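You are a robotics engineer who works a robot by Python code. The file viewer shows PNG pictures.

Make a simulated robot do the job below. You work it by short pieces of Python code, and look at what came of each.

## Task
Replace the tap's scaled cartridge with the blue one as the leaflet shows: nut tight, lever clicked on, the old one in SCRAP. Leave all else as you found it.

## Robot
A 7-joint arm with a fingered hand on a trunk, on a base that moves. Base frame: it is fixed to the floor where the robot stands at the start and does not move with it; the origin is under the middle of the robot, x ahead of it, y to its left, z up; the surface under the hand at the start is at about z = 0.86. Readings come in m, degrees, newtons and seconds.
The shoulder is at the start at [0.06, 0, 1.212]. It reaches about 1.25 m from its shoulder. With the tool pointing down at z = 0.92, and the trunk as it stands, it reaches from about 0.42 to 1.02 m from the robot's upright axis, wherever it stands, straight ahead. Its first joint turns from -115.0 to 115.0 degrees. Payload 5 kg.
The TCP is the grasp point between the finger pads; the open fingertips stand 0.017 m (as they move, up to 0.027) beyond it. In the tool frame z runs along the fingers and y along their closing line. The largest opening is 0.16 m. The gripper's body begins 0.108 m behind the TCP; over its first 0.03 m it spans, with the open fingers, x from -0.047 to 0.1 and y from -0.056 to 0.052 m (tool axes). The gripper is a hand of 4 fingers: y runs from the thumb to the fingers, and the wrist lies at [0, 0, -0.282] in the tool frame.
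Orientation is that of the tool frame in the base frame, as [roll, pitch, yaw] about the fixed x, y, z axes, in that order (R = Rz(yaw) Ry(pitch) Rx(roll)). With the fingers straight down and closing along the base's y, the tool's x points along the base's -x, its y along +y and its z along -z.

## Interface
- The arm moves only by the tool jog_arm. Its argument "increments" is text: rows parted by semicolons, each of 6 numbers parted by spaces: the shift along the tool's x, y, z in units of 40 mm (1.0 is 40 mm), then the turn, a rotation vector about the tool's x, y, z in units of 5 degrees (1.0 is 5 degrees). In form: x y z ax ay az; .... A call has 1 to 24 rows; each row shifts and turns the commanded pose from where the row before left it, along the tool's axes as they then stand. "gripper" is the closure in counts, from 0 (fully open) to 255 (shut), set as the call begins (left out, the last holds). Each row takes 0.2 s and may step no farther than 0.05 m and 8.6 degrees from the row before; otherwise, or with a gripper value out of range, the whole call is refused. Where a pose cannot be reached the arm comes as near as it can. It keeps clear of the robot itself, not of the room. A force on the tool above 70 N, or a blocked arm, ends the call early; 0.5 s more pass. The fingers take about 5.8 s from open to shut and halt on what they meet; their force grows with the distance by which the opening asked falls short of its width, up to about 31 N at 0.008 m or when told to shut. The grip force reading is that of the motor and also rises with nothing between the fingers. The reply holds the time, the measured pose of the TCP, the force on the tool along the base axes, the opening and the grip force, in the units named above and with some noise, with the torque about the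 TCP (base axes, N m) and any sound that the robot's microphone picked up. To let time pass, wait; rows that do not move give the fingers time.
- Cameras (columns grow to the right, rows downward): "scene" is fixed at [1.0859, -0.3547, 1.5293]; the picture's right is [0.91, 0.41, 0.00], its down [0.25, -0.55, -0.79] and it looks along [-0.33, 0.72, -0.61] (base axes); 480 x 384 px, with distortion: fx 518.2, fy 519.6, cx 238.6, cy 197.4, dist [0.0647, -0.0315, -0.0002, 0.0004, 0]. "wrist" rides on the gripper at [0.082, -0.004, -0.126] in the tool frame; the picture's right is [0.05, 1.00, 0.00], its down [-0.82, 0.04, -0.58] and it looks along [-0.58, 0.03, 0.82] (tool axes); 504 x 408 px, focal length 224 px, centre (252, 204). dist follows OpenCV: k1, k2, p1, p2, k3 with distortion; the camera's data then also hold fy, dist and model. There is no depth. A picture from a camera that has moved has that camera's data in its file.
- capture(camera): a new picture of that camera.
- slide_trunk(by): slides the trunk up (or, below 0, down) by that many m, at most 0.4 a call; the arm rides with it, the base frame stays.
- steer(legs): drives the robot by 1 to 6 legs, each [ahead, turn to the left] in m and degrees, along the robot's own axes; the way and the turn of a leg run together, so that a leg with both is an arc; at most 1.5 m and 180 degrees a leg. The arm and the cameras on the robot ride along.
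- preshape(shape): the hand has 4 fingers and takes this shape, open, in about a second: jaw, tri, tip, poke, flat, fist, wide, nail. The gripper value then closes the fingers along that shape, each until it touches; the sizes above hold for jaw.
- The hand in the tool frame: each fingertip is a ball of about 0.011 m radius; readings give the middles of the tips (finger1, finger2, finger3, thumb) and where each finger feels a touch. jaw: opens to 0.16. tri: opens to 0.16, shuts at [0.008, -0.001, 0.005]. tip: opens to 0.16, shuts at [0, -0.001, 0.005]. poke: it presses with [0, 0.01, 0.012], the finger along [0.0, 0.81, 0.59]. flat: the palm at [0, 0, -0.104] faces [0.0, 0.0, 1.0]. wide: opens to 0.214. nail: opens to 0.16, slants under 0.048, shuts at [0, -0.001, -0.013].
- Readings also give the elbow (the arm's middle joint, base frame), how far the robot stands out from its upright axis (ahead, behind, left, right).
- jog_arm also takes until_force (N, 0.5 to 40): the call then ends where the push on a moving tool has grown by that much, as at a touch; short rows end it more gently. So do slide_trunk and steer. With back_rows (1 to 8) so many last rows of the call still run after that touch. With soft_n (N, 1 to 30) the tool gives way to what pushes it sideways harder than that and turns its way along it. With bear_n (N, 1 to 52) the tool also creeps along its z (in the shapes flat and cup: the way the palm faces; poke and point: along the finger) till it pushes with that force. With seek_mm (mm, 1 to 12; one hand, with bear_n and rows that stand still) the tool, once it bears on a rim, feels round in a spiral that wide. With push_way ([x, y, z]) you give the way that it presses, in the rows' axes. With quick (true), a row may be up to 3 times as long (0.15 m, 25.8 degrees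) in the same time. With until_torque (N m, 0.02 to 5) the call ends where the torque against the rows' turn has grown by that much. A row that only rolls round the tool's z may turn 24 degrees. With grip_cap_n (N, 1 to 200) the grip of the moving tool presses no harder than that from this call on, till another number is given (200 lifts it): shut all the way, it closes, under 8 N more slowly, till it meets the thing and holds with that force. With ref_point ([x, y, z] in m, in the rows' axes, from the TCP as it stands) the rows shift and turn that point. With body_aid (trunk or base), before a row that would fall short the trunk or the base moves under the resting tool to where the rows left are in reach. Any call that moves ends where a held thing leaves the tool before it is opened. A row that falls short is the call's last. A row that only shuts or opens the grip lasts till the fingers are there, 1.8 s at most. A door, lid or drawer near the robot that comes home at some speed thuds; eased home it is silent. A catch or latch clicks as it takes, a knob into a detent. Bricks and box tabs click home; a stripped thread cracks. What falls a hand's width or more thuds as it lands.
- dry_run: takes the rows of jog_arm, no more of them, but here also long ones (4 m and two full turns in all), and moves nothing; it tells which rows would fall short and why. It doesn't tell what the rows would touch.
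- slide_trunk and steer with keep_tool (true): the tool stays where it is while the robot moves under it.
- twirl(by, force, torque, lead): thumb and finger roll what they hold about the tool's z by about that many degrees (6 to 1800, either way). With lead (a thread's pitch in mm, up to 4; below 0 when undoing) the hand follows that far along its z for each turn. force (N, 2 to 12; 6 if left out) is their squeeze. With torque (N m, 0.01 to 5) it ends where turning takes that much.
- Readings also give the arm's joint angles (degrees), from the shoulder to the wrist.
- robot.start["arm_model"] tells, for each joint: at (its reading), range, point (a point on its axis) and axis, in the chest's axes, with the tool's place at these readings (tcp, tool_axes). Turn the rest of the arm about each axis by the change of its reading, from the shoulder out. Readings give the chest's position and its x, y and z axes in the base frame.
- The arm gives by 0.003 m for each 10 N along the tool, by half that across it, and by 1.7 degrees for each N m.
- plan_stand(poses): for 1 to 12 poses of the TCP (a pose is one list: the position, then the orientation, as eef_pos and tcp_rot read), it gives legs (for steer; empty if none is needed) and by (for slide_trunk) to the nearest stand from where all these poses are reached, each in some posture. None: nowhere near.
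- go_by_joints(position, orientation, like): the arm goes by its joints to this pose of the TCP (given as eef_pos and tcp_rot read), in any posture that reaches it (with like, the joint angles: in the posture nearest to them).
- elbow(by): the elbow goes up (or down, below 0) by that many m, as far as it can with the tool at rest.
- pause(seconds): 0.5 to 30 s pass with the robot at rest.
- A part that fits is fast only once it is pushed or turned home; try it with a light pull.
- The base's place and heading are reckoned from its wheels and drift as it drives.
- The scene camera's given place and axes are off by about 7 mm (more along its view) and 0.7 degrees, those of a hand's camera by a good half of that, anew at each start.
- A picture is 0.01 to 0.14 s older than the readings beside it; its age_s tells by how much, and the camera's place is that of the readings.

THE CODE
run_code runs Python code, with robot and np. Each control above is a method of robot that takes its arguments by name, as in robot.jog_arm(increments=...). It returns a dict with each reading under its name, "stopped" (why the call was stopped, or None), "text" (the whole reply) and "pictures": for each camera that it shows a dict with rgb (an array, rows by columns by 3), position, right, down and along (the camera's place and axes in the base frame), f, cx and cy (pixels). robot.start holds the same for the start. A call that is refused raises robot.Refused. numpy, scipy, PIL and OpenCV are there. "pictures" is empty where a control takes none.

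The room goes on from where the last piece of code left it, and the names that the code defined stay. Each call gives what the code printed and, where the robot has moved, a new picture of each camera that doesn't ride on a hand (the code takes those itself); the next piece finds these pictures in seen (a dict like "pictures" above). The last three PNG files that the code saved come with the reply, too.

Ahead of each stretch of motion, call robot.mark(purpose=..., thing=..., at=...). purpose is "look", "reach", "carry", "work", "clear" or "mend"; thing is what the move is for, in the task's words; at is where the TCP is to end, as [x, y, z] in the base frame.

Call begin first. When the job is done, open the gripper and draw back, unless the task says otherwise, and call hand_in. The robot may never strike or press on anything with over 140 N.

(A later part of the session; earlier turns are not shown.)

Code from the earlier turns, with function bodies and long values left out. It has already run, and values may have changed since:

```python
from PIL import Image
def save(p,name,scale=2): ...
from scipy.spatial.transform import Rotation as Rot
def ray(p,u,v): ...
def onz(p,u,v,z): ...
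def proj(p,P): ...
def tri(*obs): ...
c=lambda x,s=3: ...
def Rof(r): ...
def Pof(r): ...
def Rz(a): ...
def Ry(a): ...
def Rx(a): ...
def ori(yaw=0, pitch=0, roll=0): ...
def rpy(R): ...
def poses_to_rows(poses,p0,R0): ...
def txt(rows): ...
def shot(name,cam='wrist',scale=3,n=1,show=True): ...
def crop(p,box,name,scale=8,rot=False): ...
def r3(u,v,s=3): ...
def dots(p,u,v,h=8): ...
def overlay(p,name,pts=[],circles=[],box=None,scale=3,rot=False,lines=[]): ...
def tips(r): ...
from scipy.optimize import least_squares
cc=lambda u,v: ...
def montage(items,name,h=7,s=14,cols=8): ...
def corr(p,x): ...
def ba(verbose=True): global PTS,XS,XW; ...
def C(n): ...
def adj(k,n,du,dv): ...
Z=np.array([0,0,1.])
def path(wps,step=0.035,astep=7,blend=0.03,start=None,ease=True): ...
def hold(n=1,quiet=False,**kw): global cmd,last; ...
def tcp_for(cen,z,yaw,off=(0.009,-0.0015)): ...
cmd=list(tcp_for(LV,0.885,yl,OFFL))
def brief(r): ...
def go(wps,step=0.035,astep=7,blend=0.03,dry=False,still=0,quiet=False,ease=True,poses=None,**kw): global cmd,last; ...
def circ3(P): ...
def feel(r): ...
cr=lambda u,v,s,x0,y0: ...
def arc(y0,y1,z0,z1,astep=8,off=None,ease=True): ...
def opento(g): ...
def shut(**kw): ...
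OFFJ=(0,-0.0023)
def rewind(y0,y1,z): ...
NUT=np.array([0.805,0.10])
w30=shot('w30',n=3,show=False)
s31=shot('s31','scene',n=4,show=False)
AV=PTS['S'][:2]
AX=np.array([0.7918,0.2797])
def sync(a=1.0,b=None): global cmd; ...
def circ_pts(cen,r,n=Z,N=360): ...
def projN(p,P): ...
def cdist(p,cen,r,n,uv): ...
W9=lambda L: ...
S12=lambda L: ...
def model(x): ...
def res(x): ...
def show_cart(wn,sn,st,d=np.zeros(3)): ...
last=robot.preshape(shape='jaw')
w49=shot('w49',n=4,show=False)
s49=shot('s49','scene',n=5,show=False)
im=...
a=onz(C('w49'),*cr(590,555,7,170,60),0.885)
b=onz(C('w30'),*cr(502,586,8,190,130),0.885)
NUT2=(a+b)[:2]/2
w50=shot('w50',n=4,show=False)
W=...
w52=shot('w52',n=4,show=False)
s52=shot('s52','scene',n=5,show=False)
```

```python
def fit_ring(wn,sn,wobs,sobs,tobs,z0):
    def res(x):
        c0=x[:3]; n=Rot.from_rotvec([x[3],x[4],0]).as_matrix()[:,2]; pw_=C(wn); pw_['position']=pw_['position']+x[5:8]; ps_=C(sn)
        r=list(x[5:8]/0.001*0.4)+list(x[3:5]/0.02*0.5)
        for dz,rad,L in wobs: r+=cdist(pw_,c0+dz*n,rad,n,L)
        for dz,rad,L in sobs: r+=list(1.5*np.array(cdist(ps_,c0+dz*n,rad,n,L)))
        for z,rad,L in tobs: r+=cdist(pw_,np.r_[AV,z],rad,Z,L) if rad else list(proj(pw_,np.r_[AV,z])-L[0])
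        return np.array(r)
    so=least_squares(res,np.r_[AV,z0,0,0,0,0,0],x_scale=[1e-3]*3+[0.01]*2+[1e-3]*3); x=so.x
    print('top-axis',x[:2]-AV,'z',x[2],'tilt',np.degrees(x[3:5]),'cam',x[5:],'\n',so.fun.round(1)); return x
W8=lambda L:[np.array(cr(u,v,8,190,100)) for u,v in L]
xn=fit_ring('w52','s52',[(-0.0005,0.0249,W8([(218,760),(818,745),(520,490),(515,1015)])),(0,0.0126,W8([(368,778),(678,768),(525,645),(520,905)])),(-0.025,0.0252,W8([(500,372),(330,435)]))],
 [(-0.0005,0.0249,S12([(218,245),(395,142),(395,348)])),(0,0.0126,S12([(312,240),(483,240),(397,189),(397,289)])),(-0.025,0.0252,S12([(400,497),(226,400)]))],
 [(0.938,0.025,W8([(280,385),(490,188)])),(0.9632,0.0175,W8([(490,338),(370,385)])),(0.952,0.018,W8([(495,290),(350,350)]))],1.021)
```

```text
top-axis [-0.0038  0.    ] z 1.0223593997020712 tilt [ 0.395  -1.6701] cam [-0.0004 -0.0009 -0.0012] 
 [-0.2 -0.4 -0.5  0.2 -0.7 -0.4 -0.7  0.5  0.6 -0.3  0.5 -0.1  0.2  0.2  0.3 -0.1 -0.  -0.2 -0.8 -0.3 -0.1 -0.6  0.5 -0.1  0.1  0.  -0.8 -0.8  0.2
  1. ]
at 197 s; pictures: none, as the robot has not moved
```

```python
dR=Rot.from_rotvec([-0.4,1.5,0],degrees=True).as_matrix()
cc0=cmd[0]+cmd[1]@[-0.0005,-0.002,-0.0045]
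tgt=(cc0+dR@(cmd[0]-cc0)+[0.0033,0,-0.036],dR@cmd[1])
go([(tgt[0]+0.022*Z,tgt[1]),tgt],step=0.007,blend=0.004,still=1); st53=last
w53=shot('w53',n=4,show=False); crop(w53,(190,100,320,240),'a.png',8)
s53=shot('s53','scene',n=5,show=False); crop(s53,(200,160,275,245),'b.png',12)
```

```text
time_s: 199.2
eef_pos: [0.7908, 0.2812, 0.9815]
tcp_rot: [179.4, -0.8, -109.7]
force: [-0.9, -0.9, -2.7]
ft_torque: [-0.01, 0.01, 0.0]
width: 0.032
gripper_force: 20.3
fingertips: [[0.0294, 0.0149, 0.0067], [0.0006, 0.0322, 0.0057], [-0.0296, 0.0116, 0.0067], [0.0, -0.0362, 0.004]]
touch: [[0.0241, 0.0081, 0.0071], [0.0005, 0.0241, 0.0062], [-0.023, 0.0076, 0.0061], [0.002, -0.0263, 0.0044]]
joint angles: [3.8, 55.7, 42.6, 80.1, -40.0, 60.9, -113.7]
joints allow a turn about the tool's z of: [340.0, -70.0]
cmd-meas [ 0.002  -0.0007  0.0026] [ 0.1448  0.663  -0.3   ]
at 199 s; pictures: scene, a.png, b.png
```

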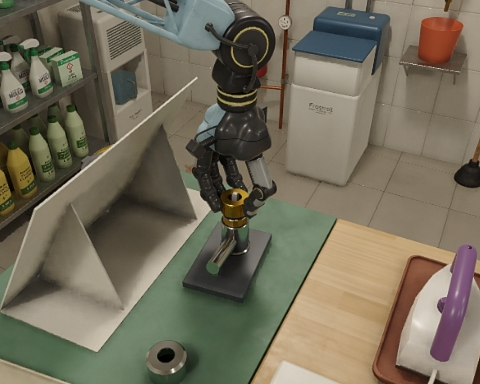

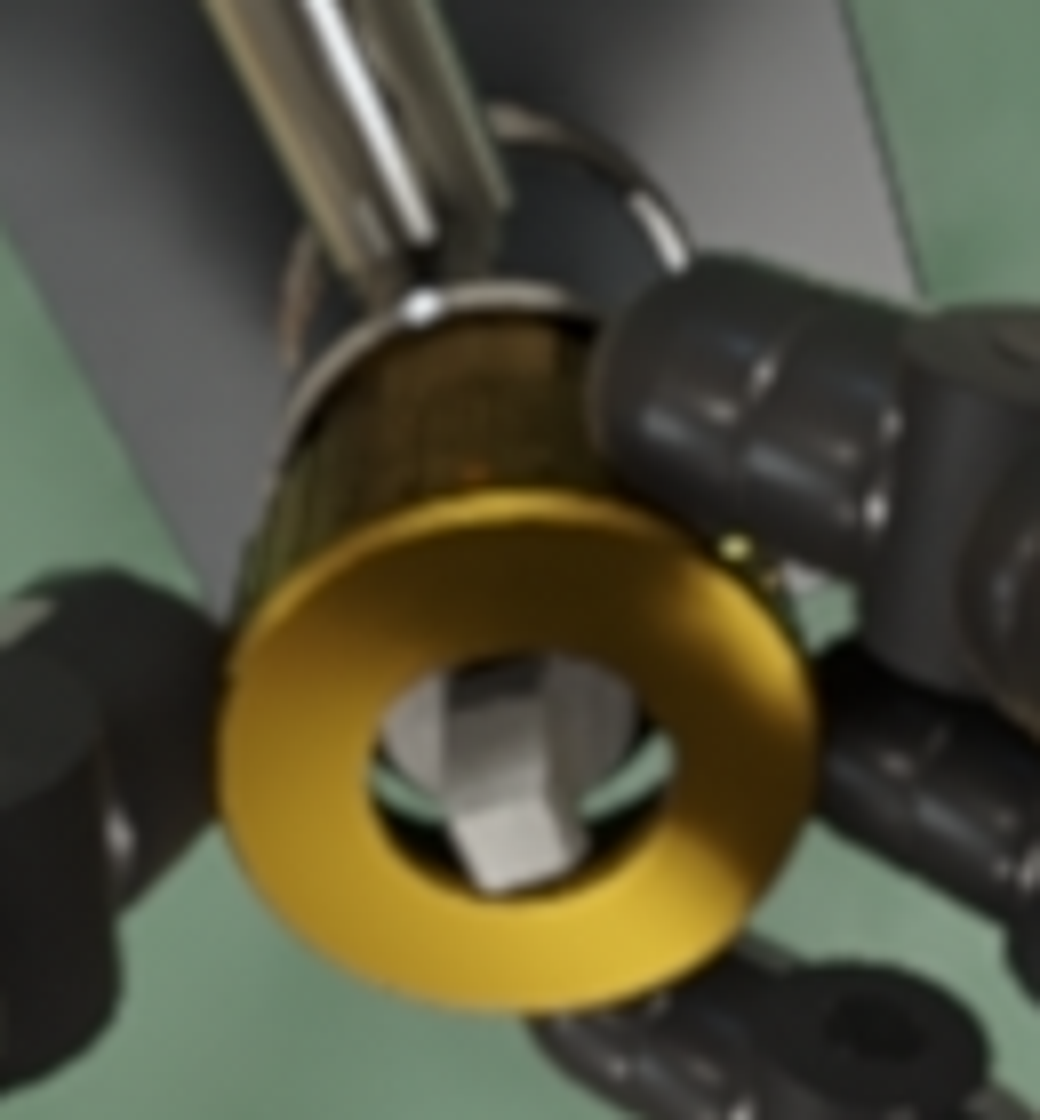

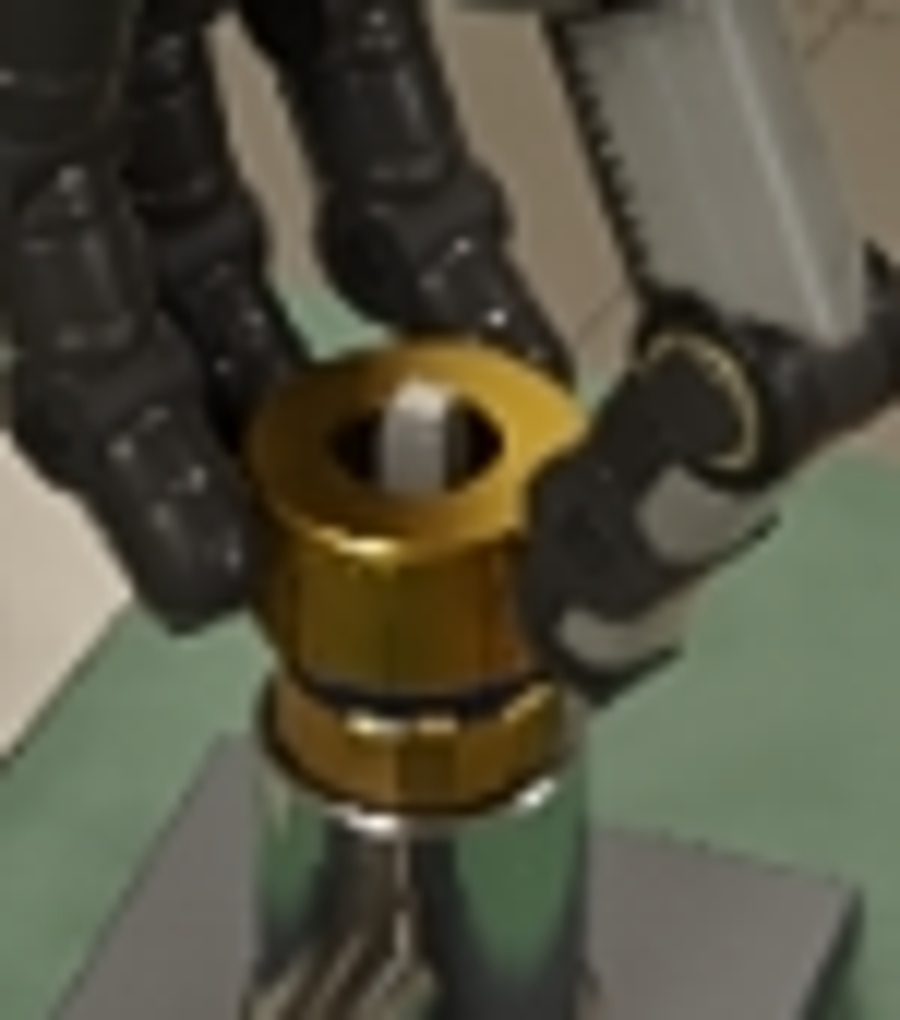

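```python
xn=fit_ring('w53','s53',[(-0.0005,0.0249,W8([(218,760),(818,745),(520,490),(515,1015)])),(0,0.0126,W8([(368,778),(678,768),(525,647),(520,905)]))],
 [(-0.0005,0.0249,S12([(243,445),(420,341),(415,552)])),(0,0.0126,S12([(331,443),(503,443)])),(-0.025,0.0252,S12([(415,695),(300,672),(510,680)]))],
 [(0.938,0.025,W8([(500,280),(290,410)])),(0.9742,0.012,W8([(380,720),(643,715)])),(0.9952,0,W8([(516,843)]))],0.987)
```

```text
top-axis [-0.0006  0.0003] z 0.9870598609011099 tilt [ 0.1513 -0.6859] cam [-0.0006 -0.0017 -0.0018] 
 [-0.2 -0.7 -0.7  0.1 -0.3 -0.3 -1.   0.4  0.3 -0.1  0.3 -0.4 -0.   0.2  0.4 -0.7 -0.1 -0.4  0.2  0.8  0.3  0.9  0.  -0.5 -0.3 -0.1 -0.9]
at 199 s; pictures: none, as the robot has not moved
```

```python
robot.mark(purpose='work',thing='nut',at=list(np.r_[cmd[0][:2],0.963]))
dR=Rot.from_rotvec([-0.1,0.3,0],degrees=True).as_matrix()
go([(cmd[0]+[0.0003,-0.0003,-0.002],dR@cmd[1]),(cmd[0]+[0.0003,-0.0003,-0.021],dR@cmd[1])],step=0.002,blend=0.001,until_force=5); st54=last
w54=shot('w54',n=4,show=False); crop(w54,(190,100,320,240),'a.png',8)
s54=shot('s54','scene',n=5,show=False); crop(s54,(200,180,275,265),'b.png',12)
```

```text
time_s: 201.8
eef_pos: [0.7921, 0.2808, 0.9692]
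tcp_rot: [179.0, -1.1, -109.7]
force: [-1.9, 1.5, 0.4]
ft_torque: [0.06, 0.04, -0.01]
width: 0.0321
gripper_force: 20.1
fingertips: [[0.0294, 0.0149, 0.0067], [-0.0003, 0.0325, 0.0063], [-0.0296, 0.0116, 0.0067], [0.0, -0.0353, 0.0045]]
touch: [[0.0235, 0.0104, 0.0063], [-0.0003, 0.0243, 0.006], [-0.0226, 0.0082, 0.0061], [0.0018, -0.0261, 0.0037]]
joint angles: [3.4, 56.8, 42.1, 79.7, -40.2, 60.6, -113.8]
joints allow a turn about the tool's z of: [340.0, -70.0]
stopped in row 10: the force on the tool changed by as much as was asked; the commanded pose now lies on the row's line, as far along as the tool got
cmd-meas [ 0.001  -0.0006 -0.    ] [ 0.1905  0.4846 -0.2958]
at 202 s; pictures: scene, a.png, b.png
```

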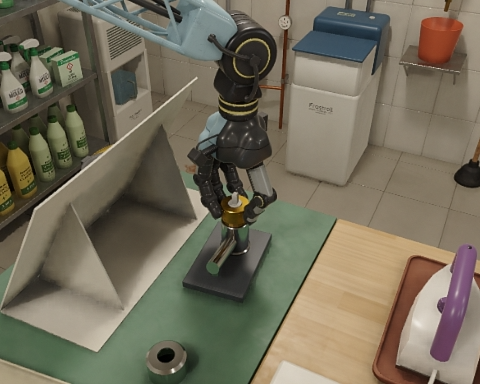

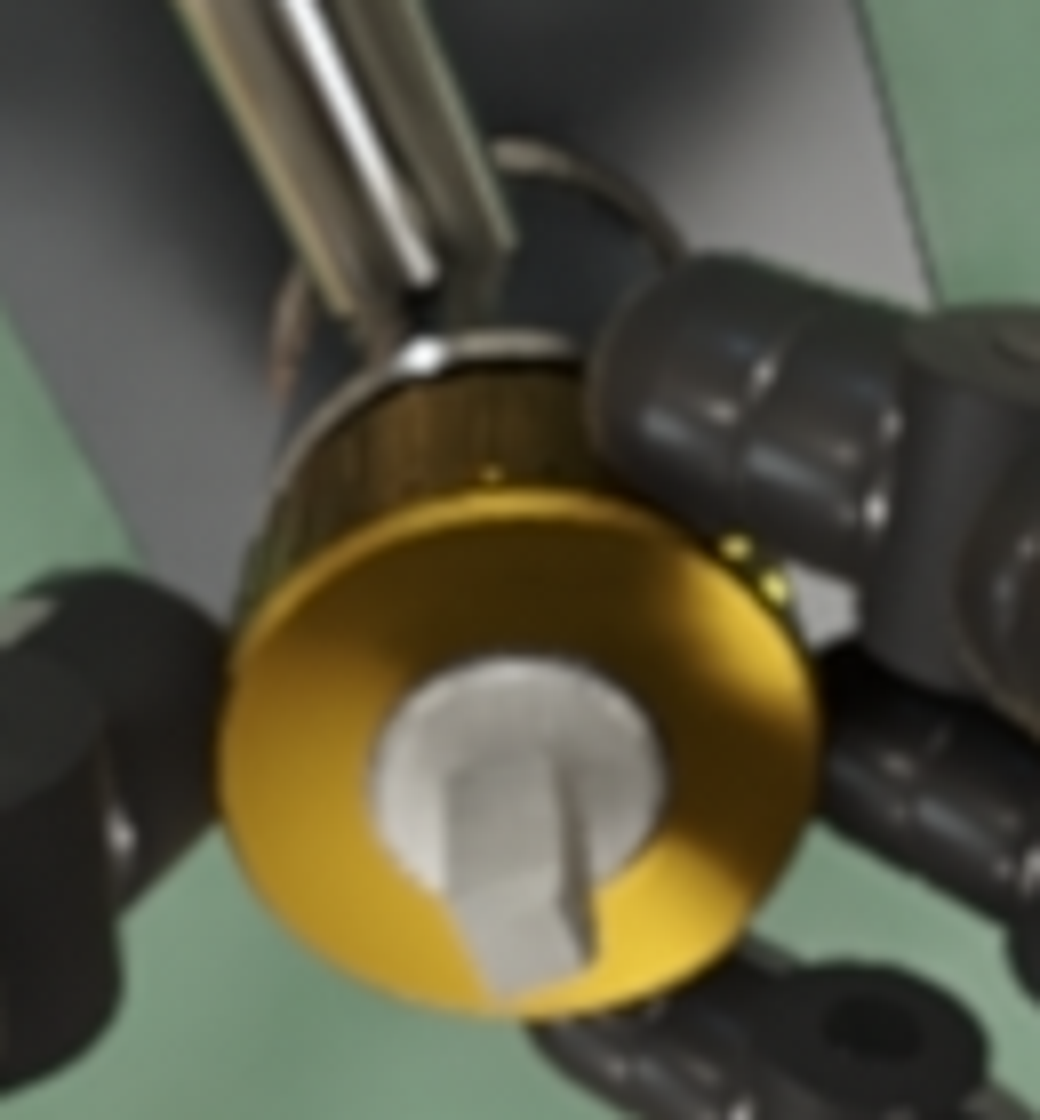

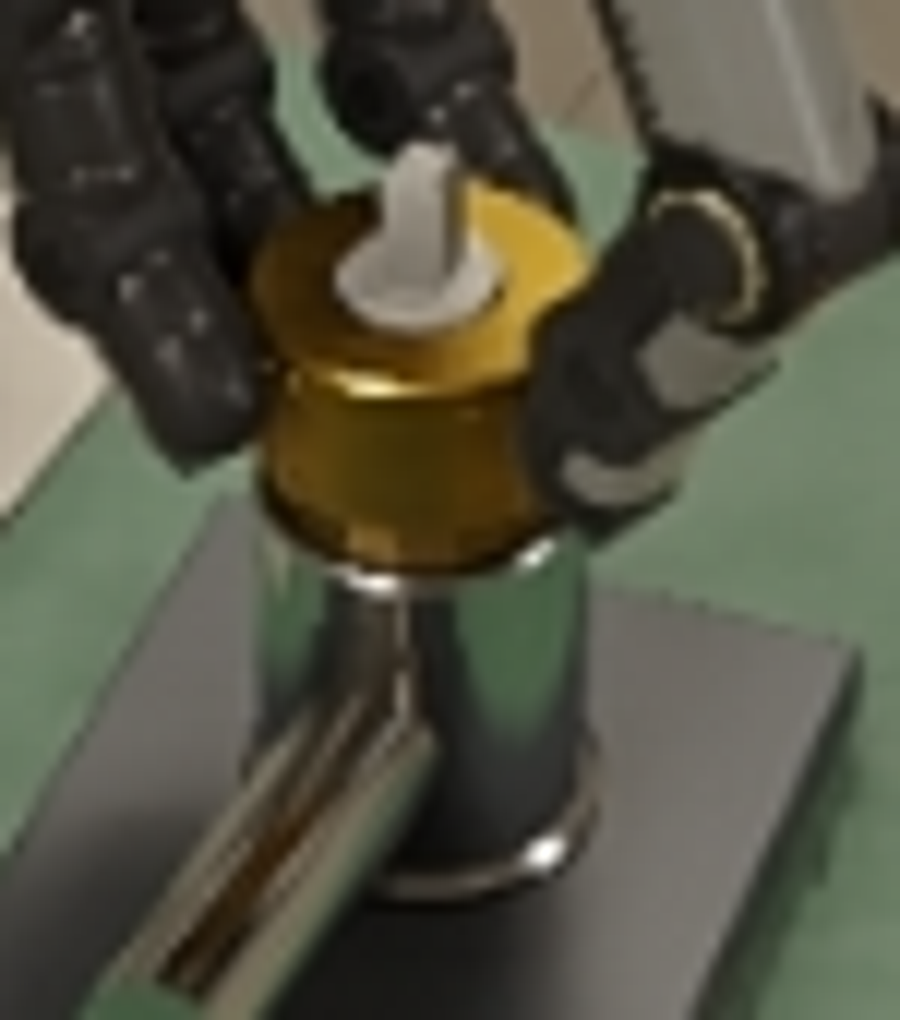

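```python
sync(0.6,0.7)
def screw(deg,dz,astep=8,cen_t=(-0.0004,-0.0018),ax=None,press=0,ease=True,level=0):
    p0,R0=cmd; ct=np.r_[cen_t,0.005]; c0=p0+R0@ct; ax=c0[:2] if ax is None else np.array(ax)
    T=abs(deg)/astep; n=int(np.ceil(T))
    while True:
        w=np.array([min(1,(i+1)/2,(n-i)/2.5) for i in range(n)]) if ease else np.ones(n)
        if w.sum()>=T-1e-6: break
        n+=1
    lv=np.cross(R0[:,2],-Z)*level; out=[]
    for i,t in enumerate(np.cumsum(w)/w.sum()):
        k=min(1,(i+1)/6); R=Rz(deg*t)@Rot.from_rotvec(lv*k).as_matrix()@R0
        cen=np.r_[c0[:2]+(ax-c0[:2])*k,c0[2]+dz*t-press*min(1,(i+1)/2)]
        out.append((cen-R@ct,R))
    return out
AX=np.array([0.7919,0.2802])
go(None,poses=screw(-100,-0.0004,6,ax=AX+[0.0006,0],press=0.0012,level=0.15),until_torque=0.25)
w55=shot('w55',n=3,show=False); crop(w55,(190,100,320,240),'a.png',7)
s55=shot('s55','scene',n=4,show=False); crop(s55,(200,180,275,265),'b.png',12)
```

```text
time_s: 205.7
eef_pos: [0.7937, 0.2796, 0.9685]
tcp_rot: [179.2, -0.8, 150.3]
force: [1.3, -1.8, 1.0]
ft_torque: [-0.02, -0.06, 0.06]
width: 0.0321
gripper_force: 19.9
fingertips: [[0.0301, 0.0135, 0.0057], [-0.0003, 0.0314, 0.0063], [-0.0296, 0.0116, 0.0067], [0.0005, -0.0359, 0.0039]]
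touch: [[0.0236, 0.0093, 0.0057], [-0.0007, 0.024, 0.0063], [-0.0222, 0.0076, 0.0057], [0.0004, -0.0257, 0.0044]]
joint angles: [-8.0, 50.2, 20.2, 81.2, -18.3, 51.7, -27.5]
joints allow a turn about the tool's z of: [250.0, -170.0]
cmd-meas [-0.0006  0.0022 -0.0009] [ 0.2237  0.0232 -0.0916]
at 206 s; pictures: scene, a.png, b.png
```

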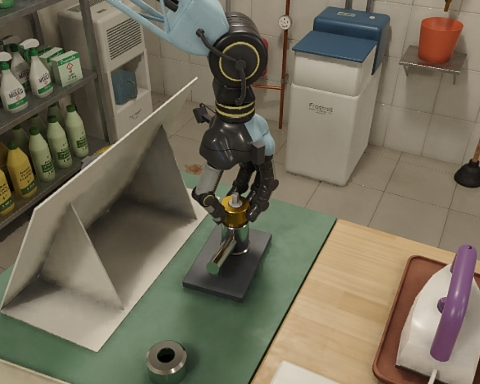

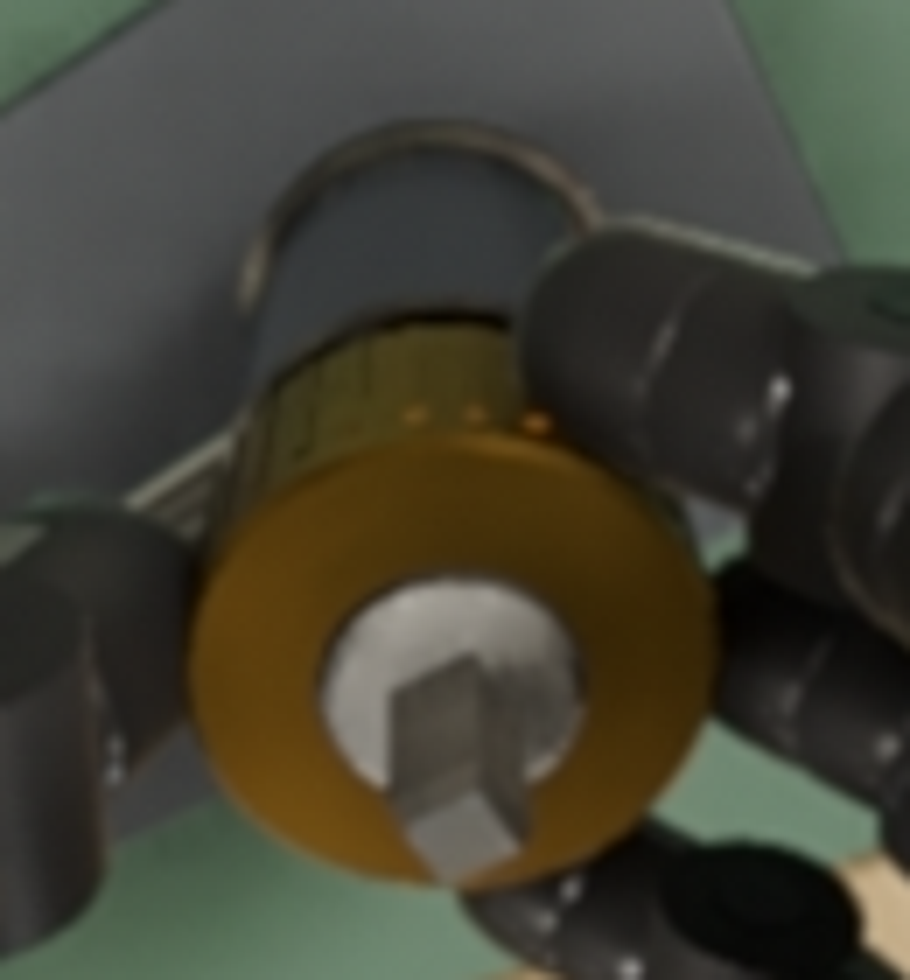

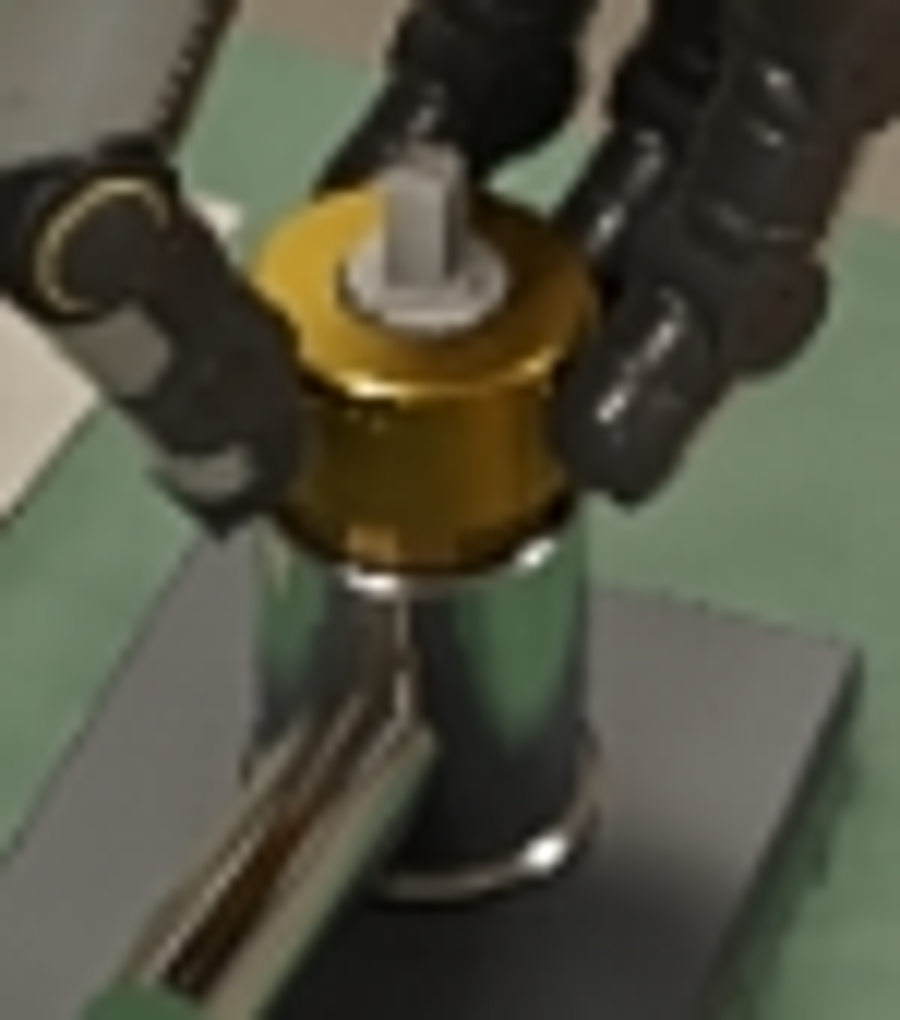

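```python
go(None,poses=screw(-185,-0.0008,8.4,ax=AX+[0.0006,0],press=0.0008),until_torque=0.25)
w56=shot('w56',n=3,show=False); crop(w56,(190,100,320,240),'a.png',7)
s56=shot('s56','scene',n=4,show=False); crop(s56,(200,180,275,265),'b.png',12)
```

```text
time_s: 210.7
eef_pos: [0.791, 0.2791, 0.9667]
tcp_rot: [179.2, -0.6, -34.7]
force: [-1.3, 3.3, 0.6]
ft_torque: [0.03, -0.05, 0.08]
width: 0.0328
gripper_force: 20.4
fingertips: [[0.0292, 0.0135, 0.0059], [-0.0002, 0.032, 0.0054], [-0.0296, 0.0116, 0.0067], [0.0005, -0.0359, 0.0039]]
touch: [[0.024, 0.009, 0.0059], [-0.0008, 0.0242, 0.0048], [-0.0229, 0.008, 0.006], [0.0016, -0.0256, 0.0042]]
joint angles: [-36.5, 51.0, -24.7, 81.3, 22.7, 52.9, 130.8]
joints allow a turn about the tool's z of: [60.0, -350.0]
cmd-meas [ 0.0008 -0.0005 -0.0007] [-0.3388 -0.1679 -0.0913]
at 211 s; pictures: scene, a.png, b.png
```

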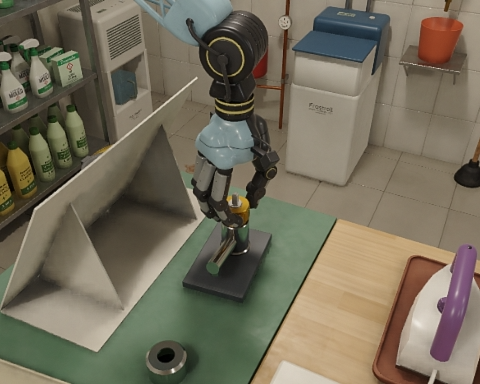

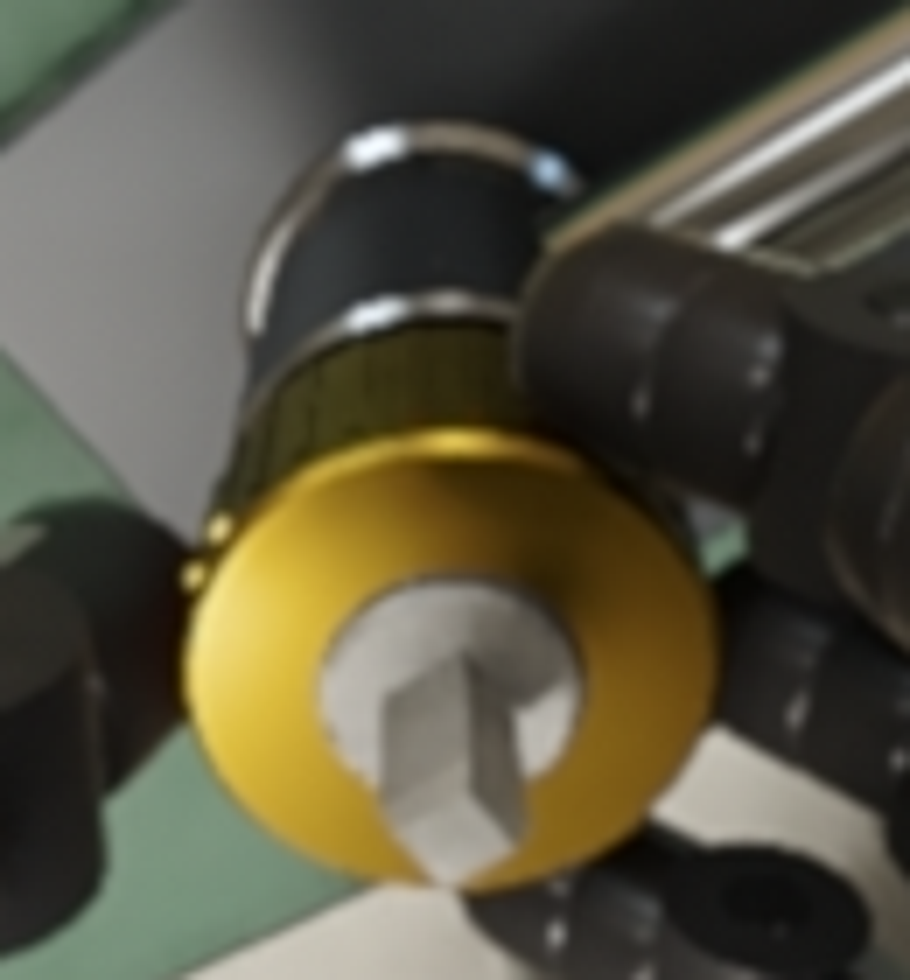

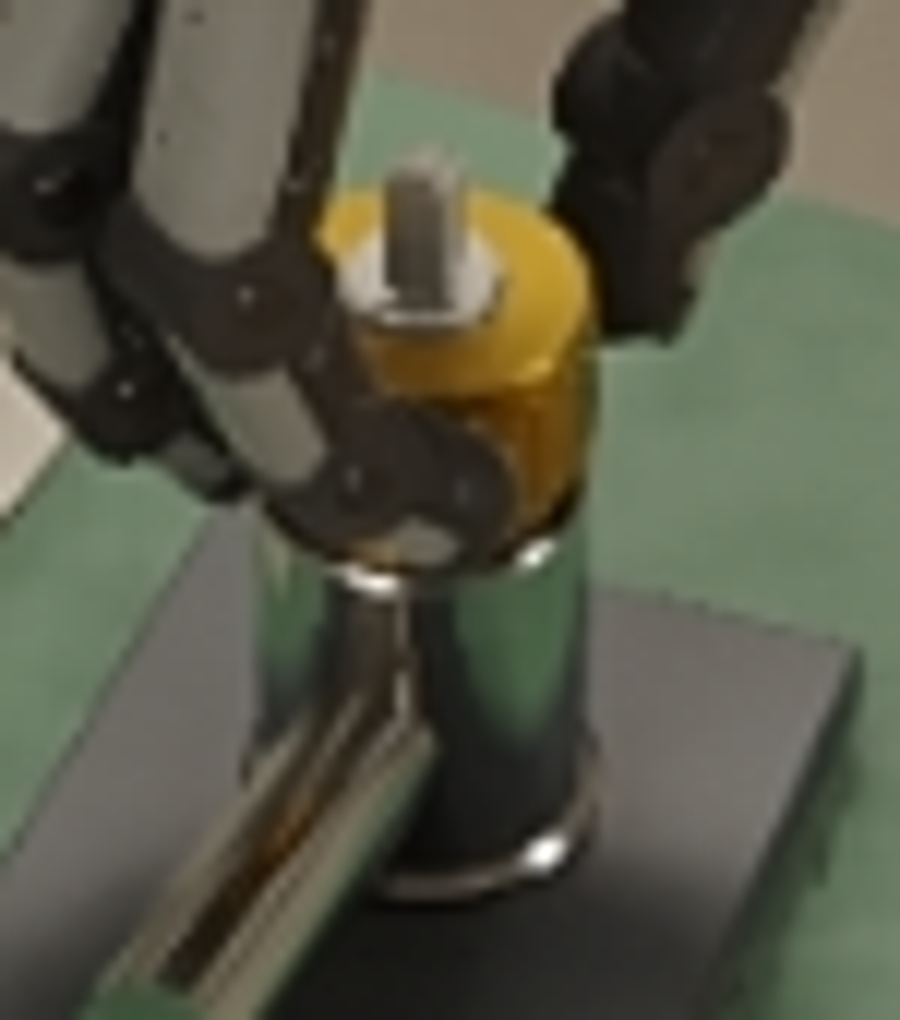

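```python
opento(155); print(last['width'],last.get('touch'))
rewind(-215,110,0.9645)
s57=shot('s57','scene',n=5,show=False)
shut(grip_cap_n=200); feel(last)
go(None,poses=screw(-325,-0.00135,8.4,cen_t=(0,-0.0023),ax=AX,press=0.0008),until_torque=0.3)
w58=shot('w58',n=3,show=False); crop(w58,(150,80,380,290),'a.png',5)
s58=shot('s58','scene',n=4,show=False); crop(s58,(200,180,275,265),'b.png',12)
crop(s57,(200,180,275,265),'c.png',12)
```

```text
0.0681 None
cmd-meas [0.     0.0003 0.0002] [-0.0261 -0.2221  0.2998]
time_s: 220.7
eef_pos: [0.79, 0.2791, 0.9638]
tcp_rot: [179.6, 0.1, -70.3]
force: [0.3, -1.1, -0.1]
mean force: [-0.05, -0.52, 0.15]
ft_torque: [-0.05, 0.1, -0.02]
width: 0.0314
gripper_force: 30.9
fingertips: [[0.0301, 0.0086, 0.0058], [-0.0002, 0.03, 0.0062], [-0.0303, 0.0093, 0.0065], [-0.0006, -0.0368, 0.0036]]
touch: [[0.0229, 0.0053, 0.0059], [-0.0001, 0.0224, 0.006], [-0.023, 0.0063, 0.0057], [0.0002, -0.028, 0.0041]]
joint angles: [7.3, 59.2, 48.8, 81.5, -47.4, 61.4, -148.8]
joints allow a turn about the tool's z of: [360.0, -30.0]
tips circle [-0.0011 -0.0034] 0.033407509568244564 [0.7928 0.2813 0.9638]
time_s: 229.4
eef_pos: [0.7904, 0.2784, 0.9629]
tcp_rot: [179.8, -0.1, -35.4]
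force: [2.8, -2.9, -0.9]
ft_torque: [-0.15, 0.07, 0.03]
width: 0.0305
gripper_force: 30.9
fingertips: [[0.0301, 0.0086, 0.0058], [-0.0002, 0.03, 0.0062], [-0.0303, 0.0093, 0.0065], [-0.0008, -0.0359, 0.0039]]
touch: [[0.0228, 0.0066, 0.0061], [-0.0002, 0.022, 0.0059], [-0.023, 0.006, 0.0056], [-0.0003, -0.0275, 0.0035]]
joint angles: [-35.8, 51.1, -24.0, 81.7, 23.3, 52.2, 130.7]
joints allow a turn about the tool's z of: [60.0, -350.0]
cmd-meas [ 0.0002 -0.0001 -0.0005] [ 0.2211 -0.0336  0.4002]
at 229 s; pictures: scene, a.png, b.png, c.png
```

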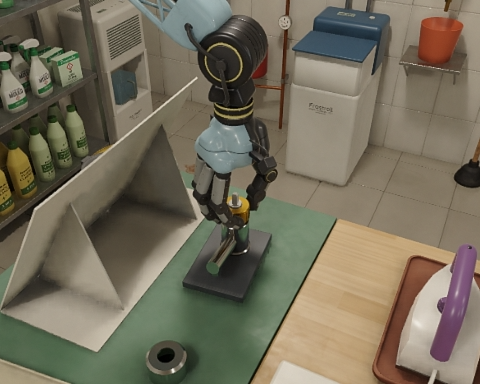

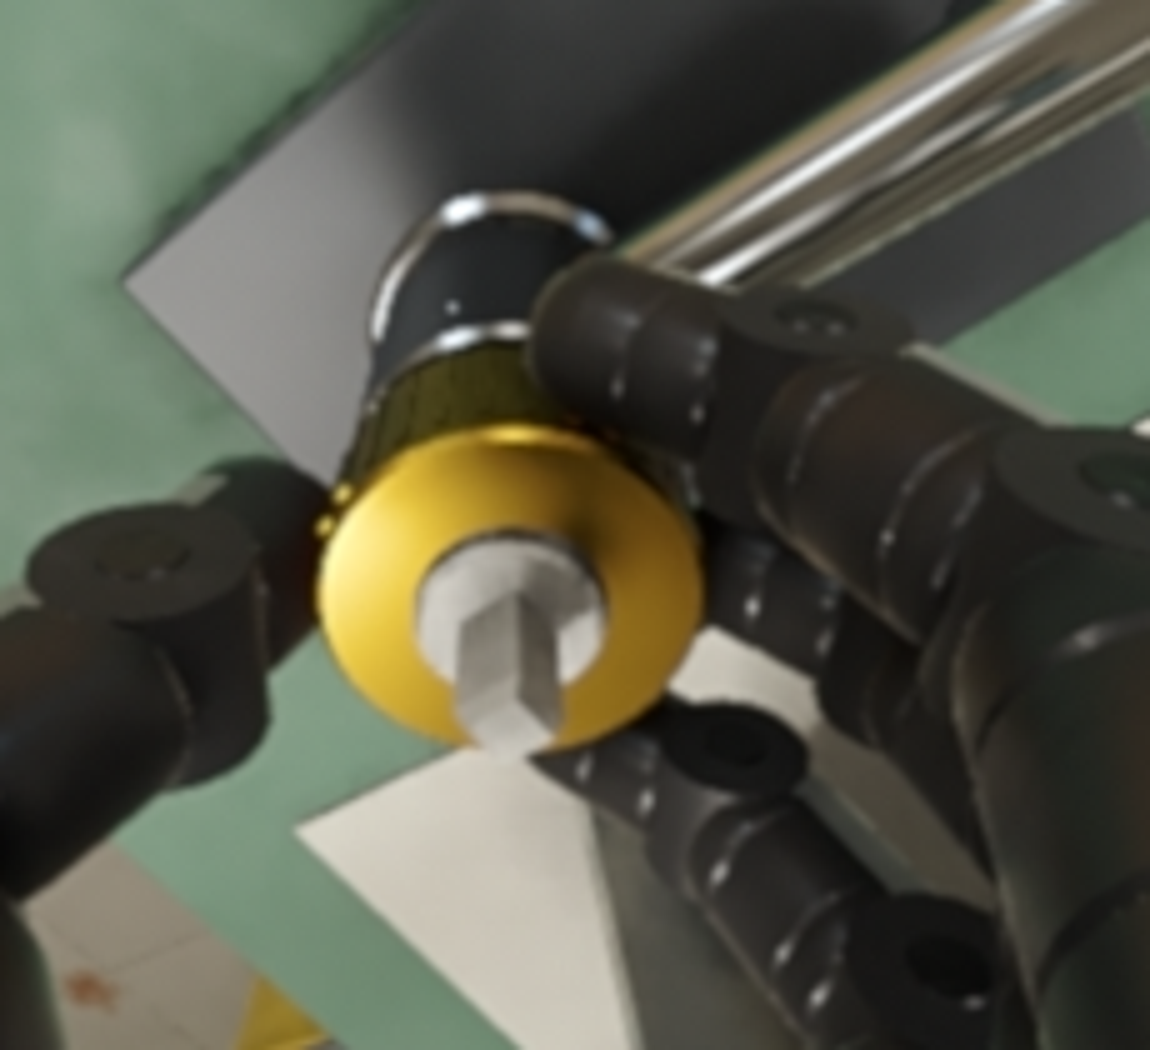

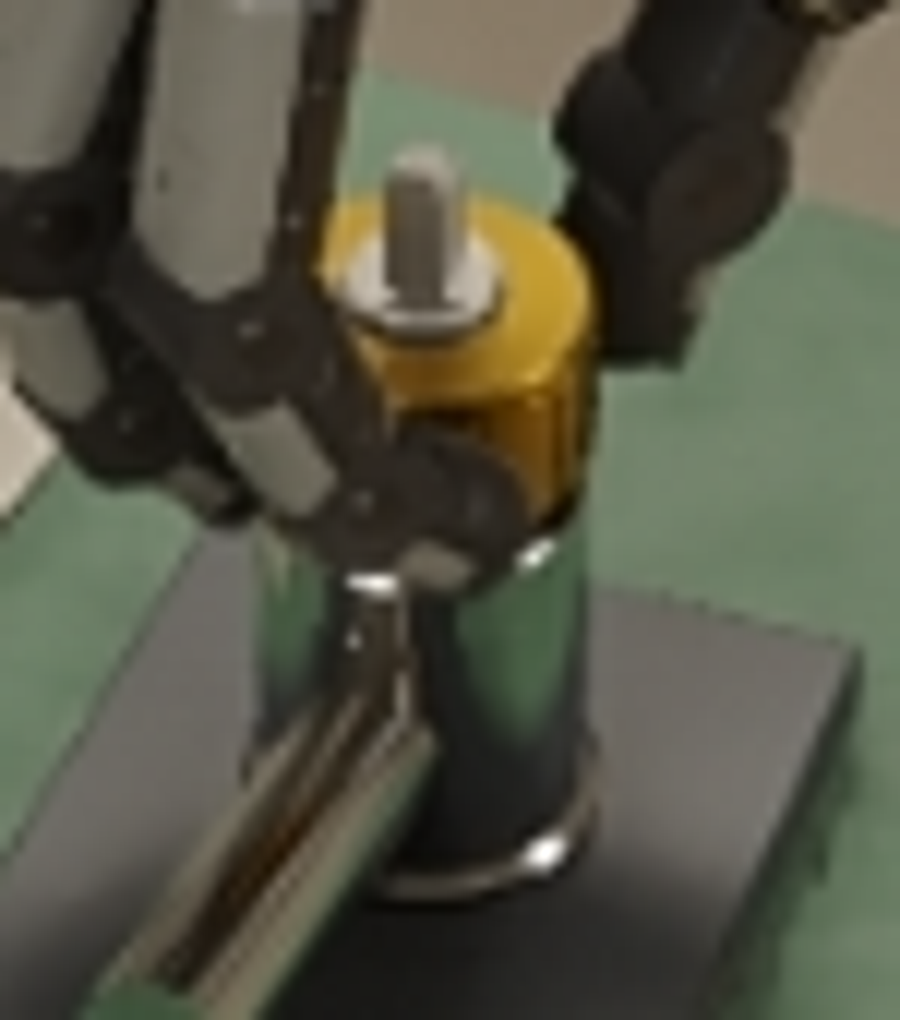

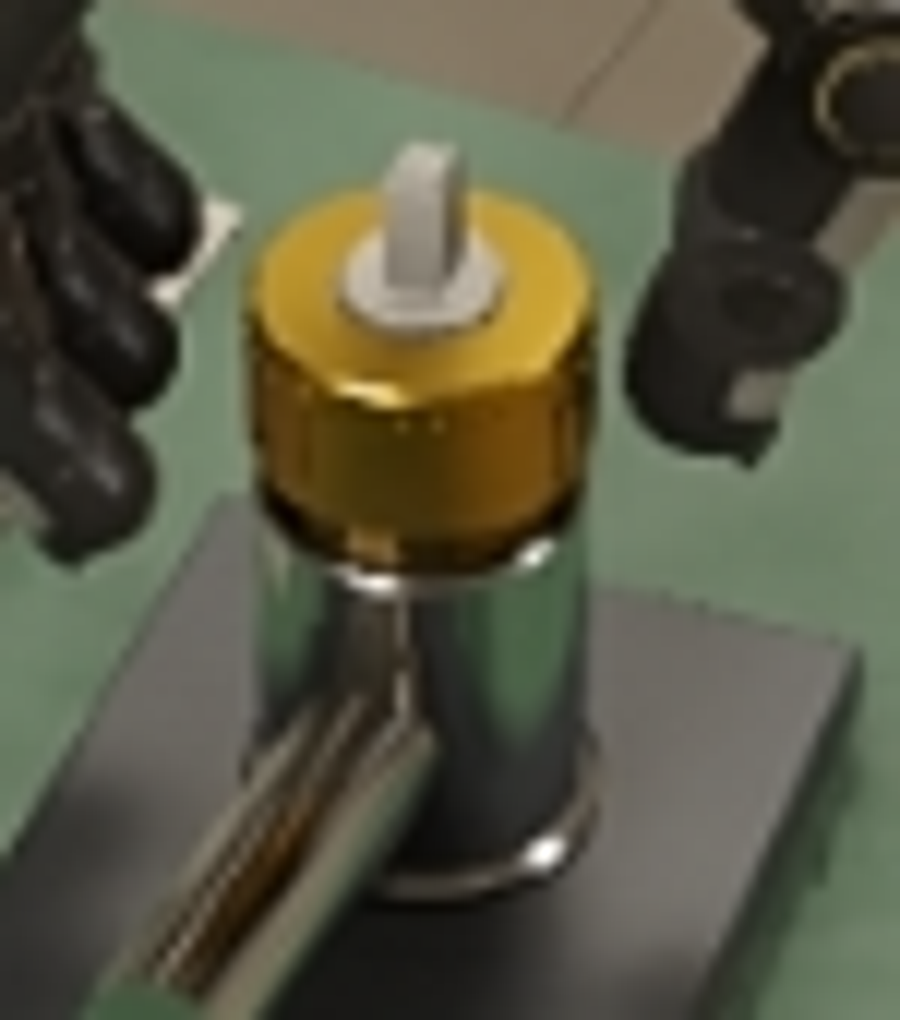

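```python
def yaw_of(R): return np.degrees(np.arctan2(-R[1,0],-R[0,0]))
opento(155); print(last['width'],last.get('touch'))
rewind(-215,110,0.9633)
s59=shot('s59','scene',n=5,show=False)
shut(); feel(last)
go(None,poses=screw(-180,-0.00075,8.4,cen_t=(0,-0.0023),ax=AX,press=0.0008),until_torque=0.25,quiet=True)
if not last['stopped']: go(None,poses=screw(-145,-0.0006,6.6,cen_t=(0,-0.0023),ax=AX),until_torque=0.2,quiet=True)
brief(last); print('yaw',yaw_of(Rof(last)))
w60=shot('w60',n=3,show=False); crop(w60,(150,80,380,290),'a.png',5)
s60=shot('s60','scene',n=4,show=False); crop(s60,(200,180,275,265),'b.png',12)
```

```text
0.0695 None
cmd-meas [-0.0009 -0.0017 -0.0031] [ 0.2221 -0.0258  0.1002]
time_s: 239.8
eef_pos: [0.7906, 0.2818, 0.9632]
tcp_rot: [179.6, -0.1, -70.2]
force: [1.3, 0.9, -0.2]
mean force: [0.4, 0.17, 0.23]
ft_torque: [-0.09, 0.07, -0.07]
width: 0.0329
gripper_force: 31.4
fingertips: [[0.0298, 0.0127, 0.0071], [-0.0001, 0.0313, 0.0061], [-0.0297, 0.0077, 0.0041], [0.0001, -0.0369, 0.0042]]
touch: [[0.0237, 0.0087, 0.0052], [0.0009, 0.0233, 0.0066], [-0.0219, 0.0051, 0.0045], [0.0011, -0.027, 0.0047]]
joint angles: [6.7, 58.8, 47.9, 81.4, -46.6, 61.0, -149.3]
joints allow a turn about the tool's z of: [360.0, -30.0]
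tips circle [-0.0006 -0.0028] 0.03410505302802848 [0.793  0.2833 0.9632]
cmd-meas [-0.0008 -0.     -0.0019] [ 0.2135  0.2905 -0.0005]
cmd-meas [ 0.0003 -0.0016 -0.0022] [-0.0338 -0.221   0.4998]
time_s: 250.1
eef_pos: [0.7903, 0.2799, 0.9633]
tcp_rot: [179.9, 0.2, -35.5]
force: [3.3, 3.4, -0.7]
ft_torque: [-0.04, 0.09, 0.03]
width: 0.0323
gripper_force: 30.7
fingertips: [[0.0298, 0.0127, 0.0071], [-0.0001, 0.0313, 0.0061], [-0.0297, 0.0066, 0.0062], [0.0, -0.036, 0.0031]]
touch: [[0.0243, 0.0094, 0.0056], [0.0007, 0.0236, 0.0065], [-0.0218, 0.0048, 0.0048], [-0.0003, -0.027, 0.0035]]
joint angles: [-36.1, 51.2, -24.6, 81.6, 24.2, 52.8, 130.3]
joints allow a turn about the tool's z of: [60.0, -350.0]
yaw 144.50000000000003
at 250 s; pictures: scene, a.png, b.png
```

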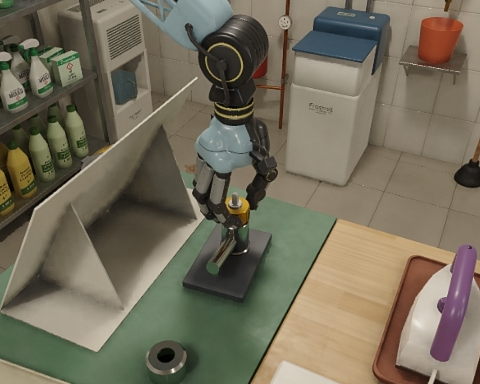

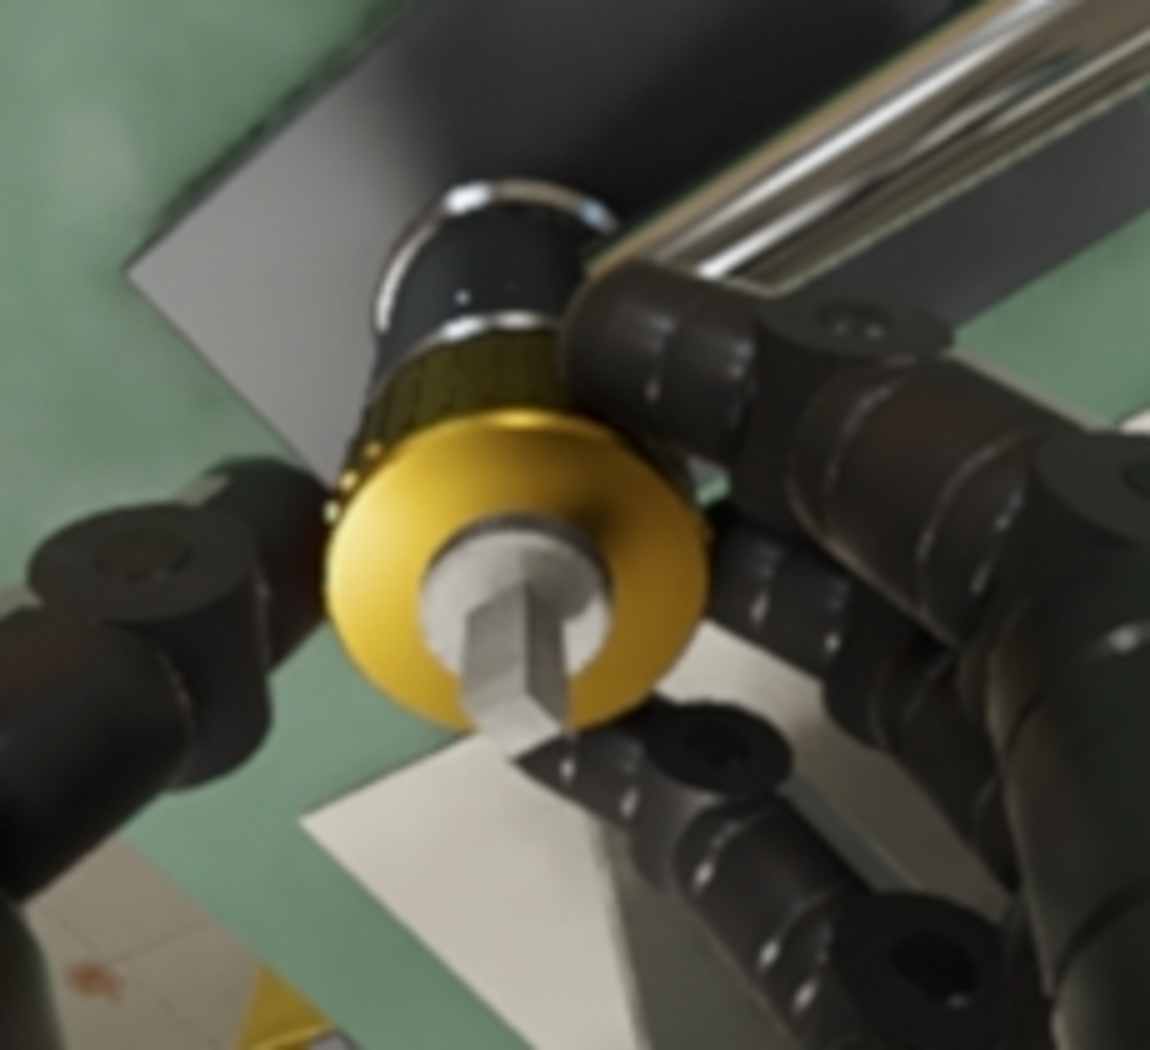

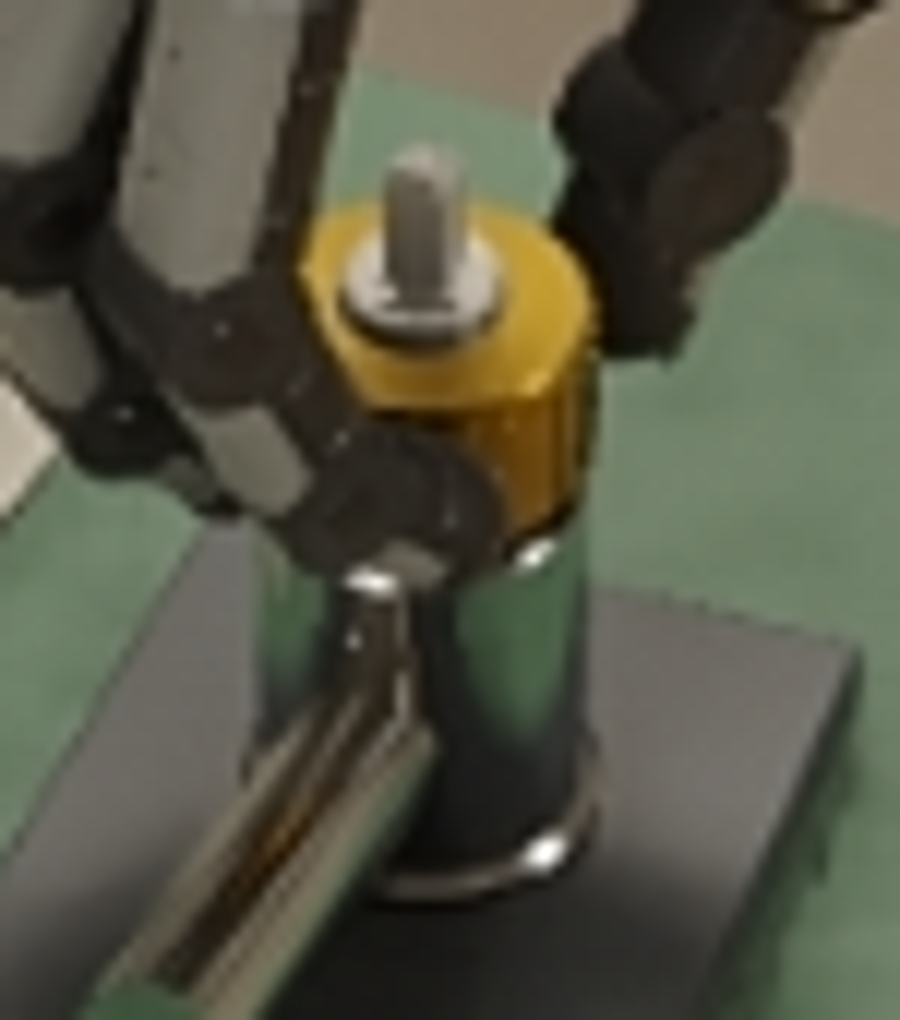

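```python
opento(155); print(last['width'],last.get('touch'))
sync(0.4,0.4)
rewind(-215,60,0.9612)
s61=shot('s61','scene',n=5,show=False)
shut(); feel(last)
w61=shot('w61',n=4,show=False)
go(None,poses=screw(-230,-0.001,5,cen_t=(0,-0.0023),ax=AX,press=0.0005),until_torque=0.2)
print('yaw',yaw_of(Rof(last)))
w62=shot('w62',n=4,show=False); crop(w62,(150,80,380,290),'a.png',5)
s62=shot('s62','scene',n=4,show=False); crop(s62,(200,180,275,265),'b.png',12)
```

```text
0.0685 None
cmd-meas [ 0.0004  0.0013 -0.0016] [-0.0998 -0.1733 -0.1   ]
time_s: 259.3
eef_pos: [0.7899, 0.2798, 0.9623]
tcp_rot: [179.7, -0.1, -120.0]
force: [1.8, -2.1, -0.1]
mean force: [0.3, -0.17, 0.02]
ft_torque: [0.07, 0.0, 0.04]
width: 0.0325
gripper_force: 31.4
fingertips: [[0.0301, 0.0064, 0.0035], [-0.0005, 0.0295, 0.0057], [-0.0297, 0.0118, 0.0068], [0.0, -0.0384, 0.0037]]
touch: [[0.0213, 0.0055, 0.004], [-0.0002, 0.0226, 0.0062], [-0.0232, 0.0077, 0.0058], [0.0001, -0.027, 0.0041]]
joint angles: [2.0, 55.0, 38.2, 81.7, -37.2, 56.4, -104.8]
joints allow a turn about the tool's z of: [340.0, -80.0]
tips circle [-0.0021 -0.0045] 0.03400239460003893 [0.7948 0.2794 0.9623]
time_s: 268.2
eef_pos: [0.7932, 0.2809, 0.9613]
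tcp_rot: [179.5, -0.2, 56.4]
force: [4.1, 0.9, 0.2]
ft_torque: [0.02, -0.11, 0.07]
width: 0.0319
gripper_force: 31.1
fingertips: [[0.0302, 0.0073, 0.0049], [-0.0003, 0.0309, 0.0057], [-0.0297, 0.0118, 0.0068], [-0.0006, -0.0355, 0.0033]]
touch: [[0.0228, 0.0057, 0.0053], [-0.0009, 0.0227, 0.0055], [-0.0235, 0.0078, 0.0059], [0.0008, -0.0263, 0.0044]]
joint angles: [-23.5, 48.9, -4.0, 81.6, 3.7, 49.1, 52.1]
joints allow a turn about the tool's z of: [150.0, -260.0]
stopped in row 15: the torque grew by the amount asked; the commanded pose is now the measured one
cmd-meas [ 0.0006 -0.002  -0.0014] [0.1099 0.5272 0.0441]
yaw -123.60000000000002
at 268 s; pictures: scene, a.png, b.png
```

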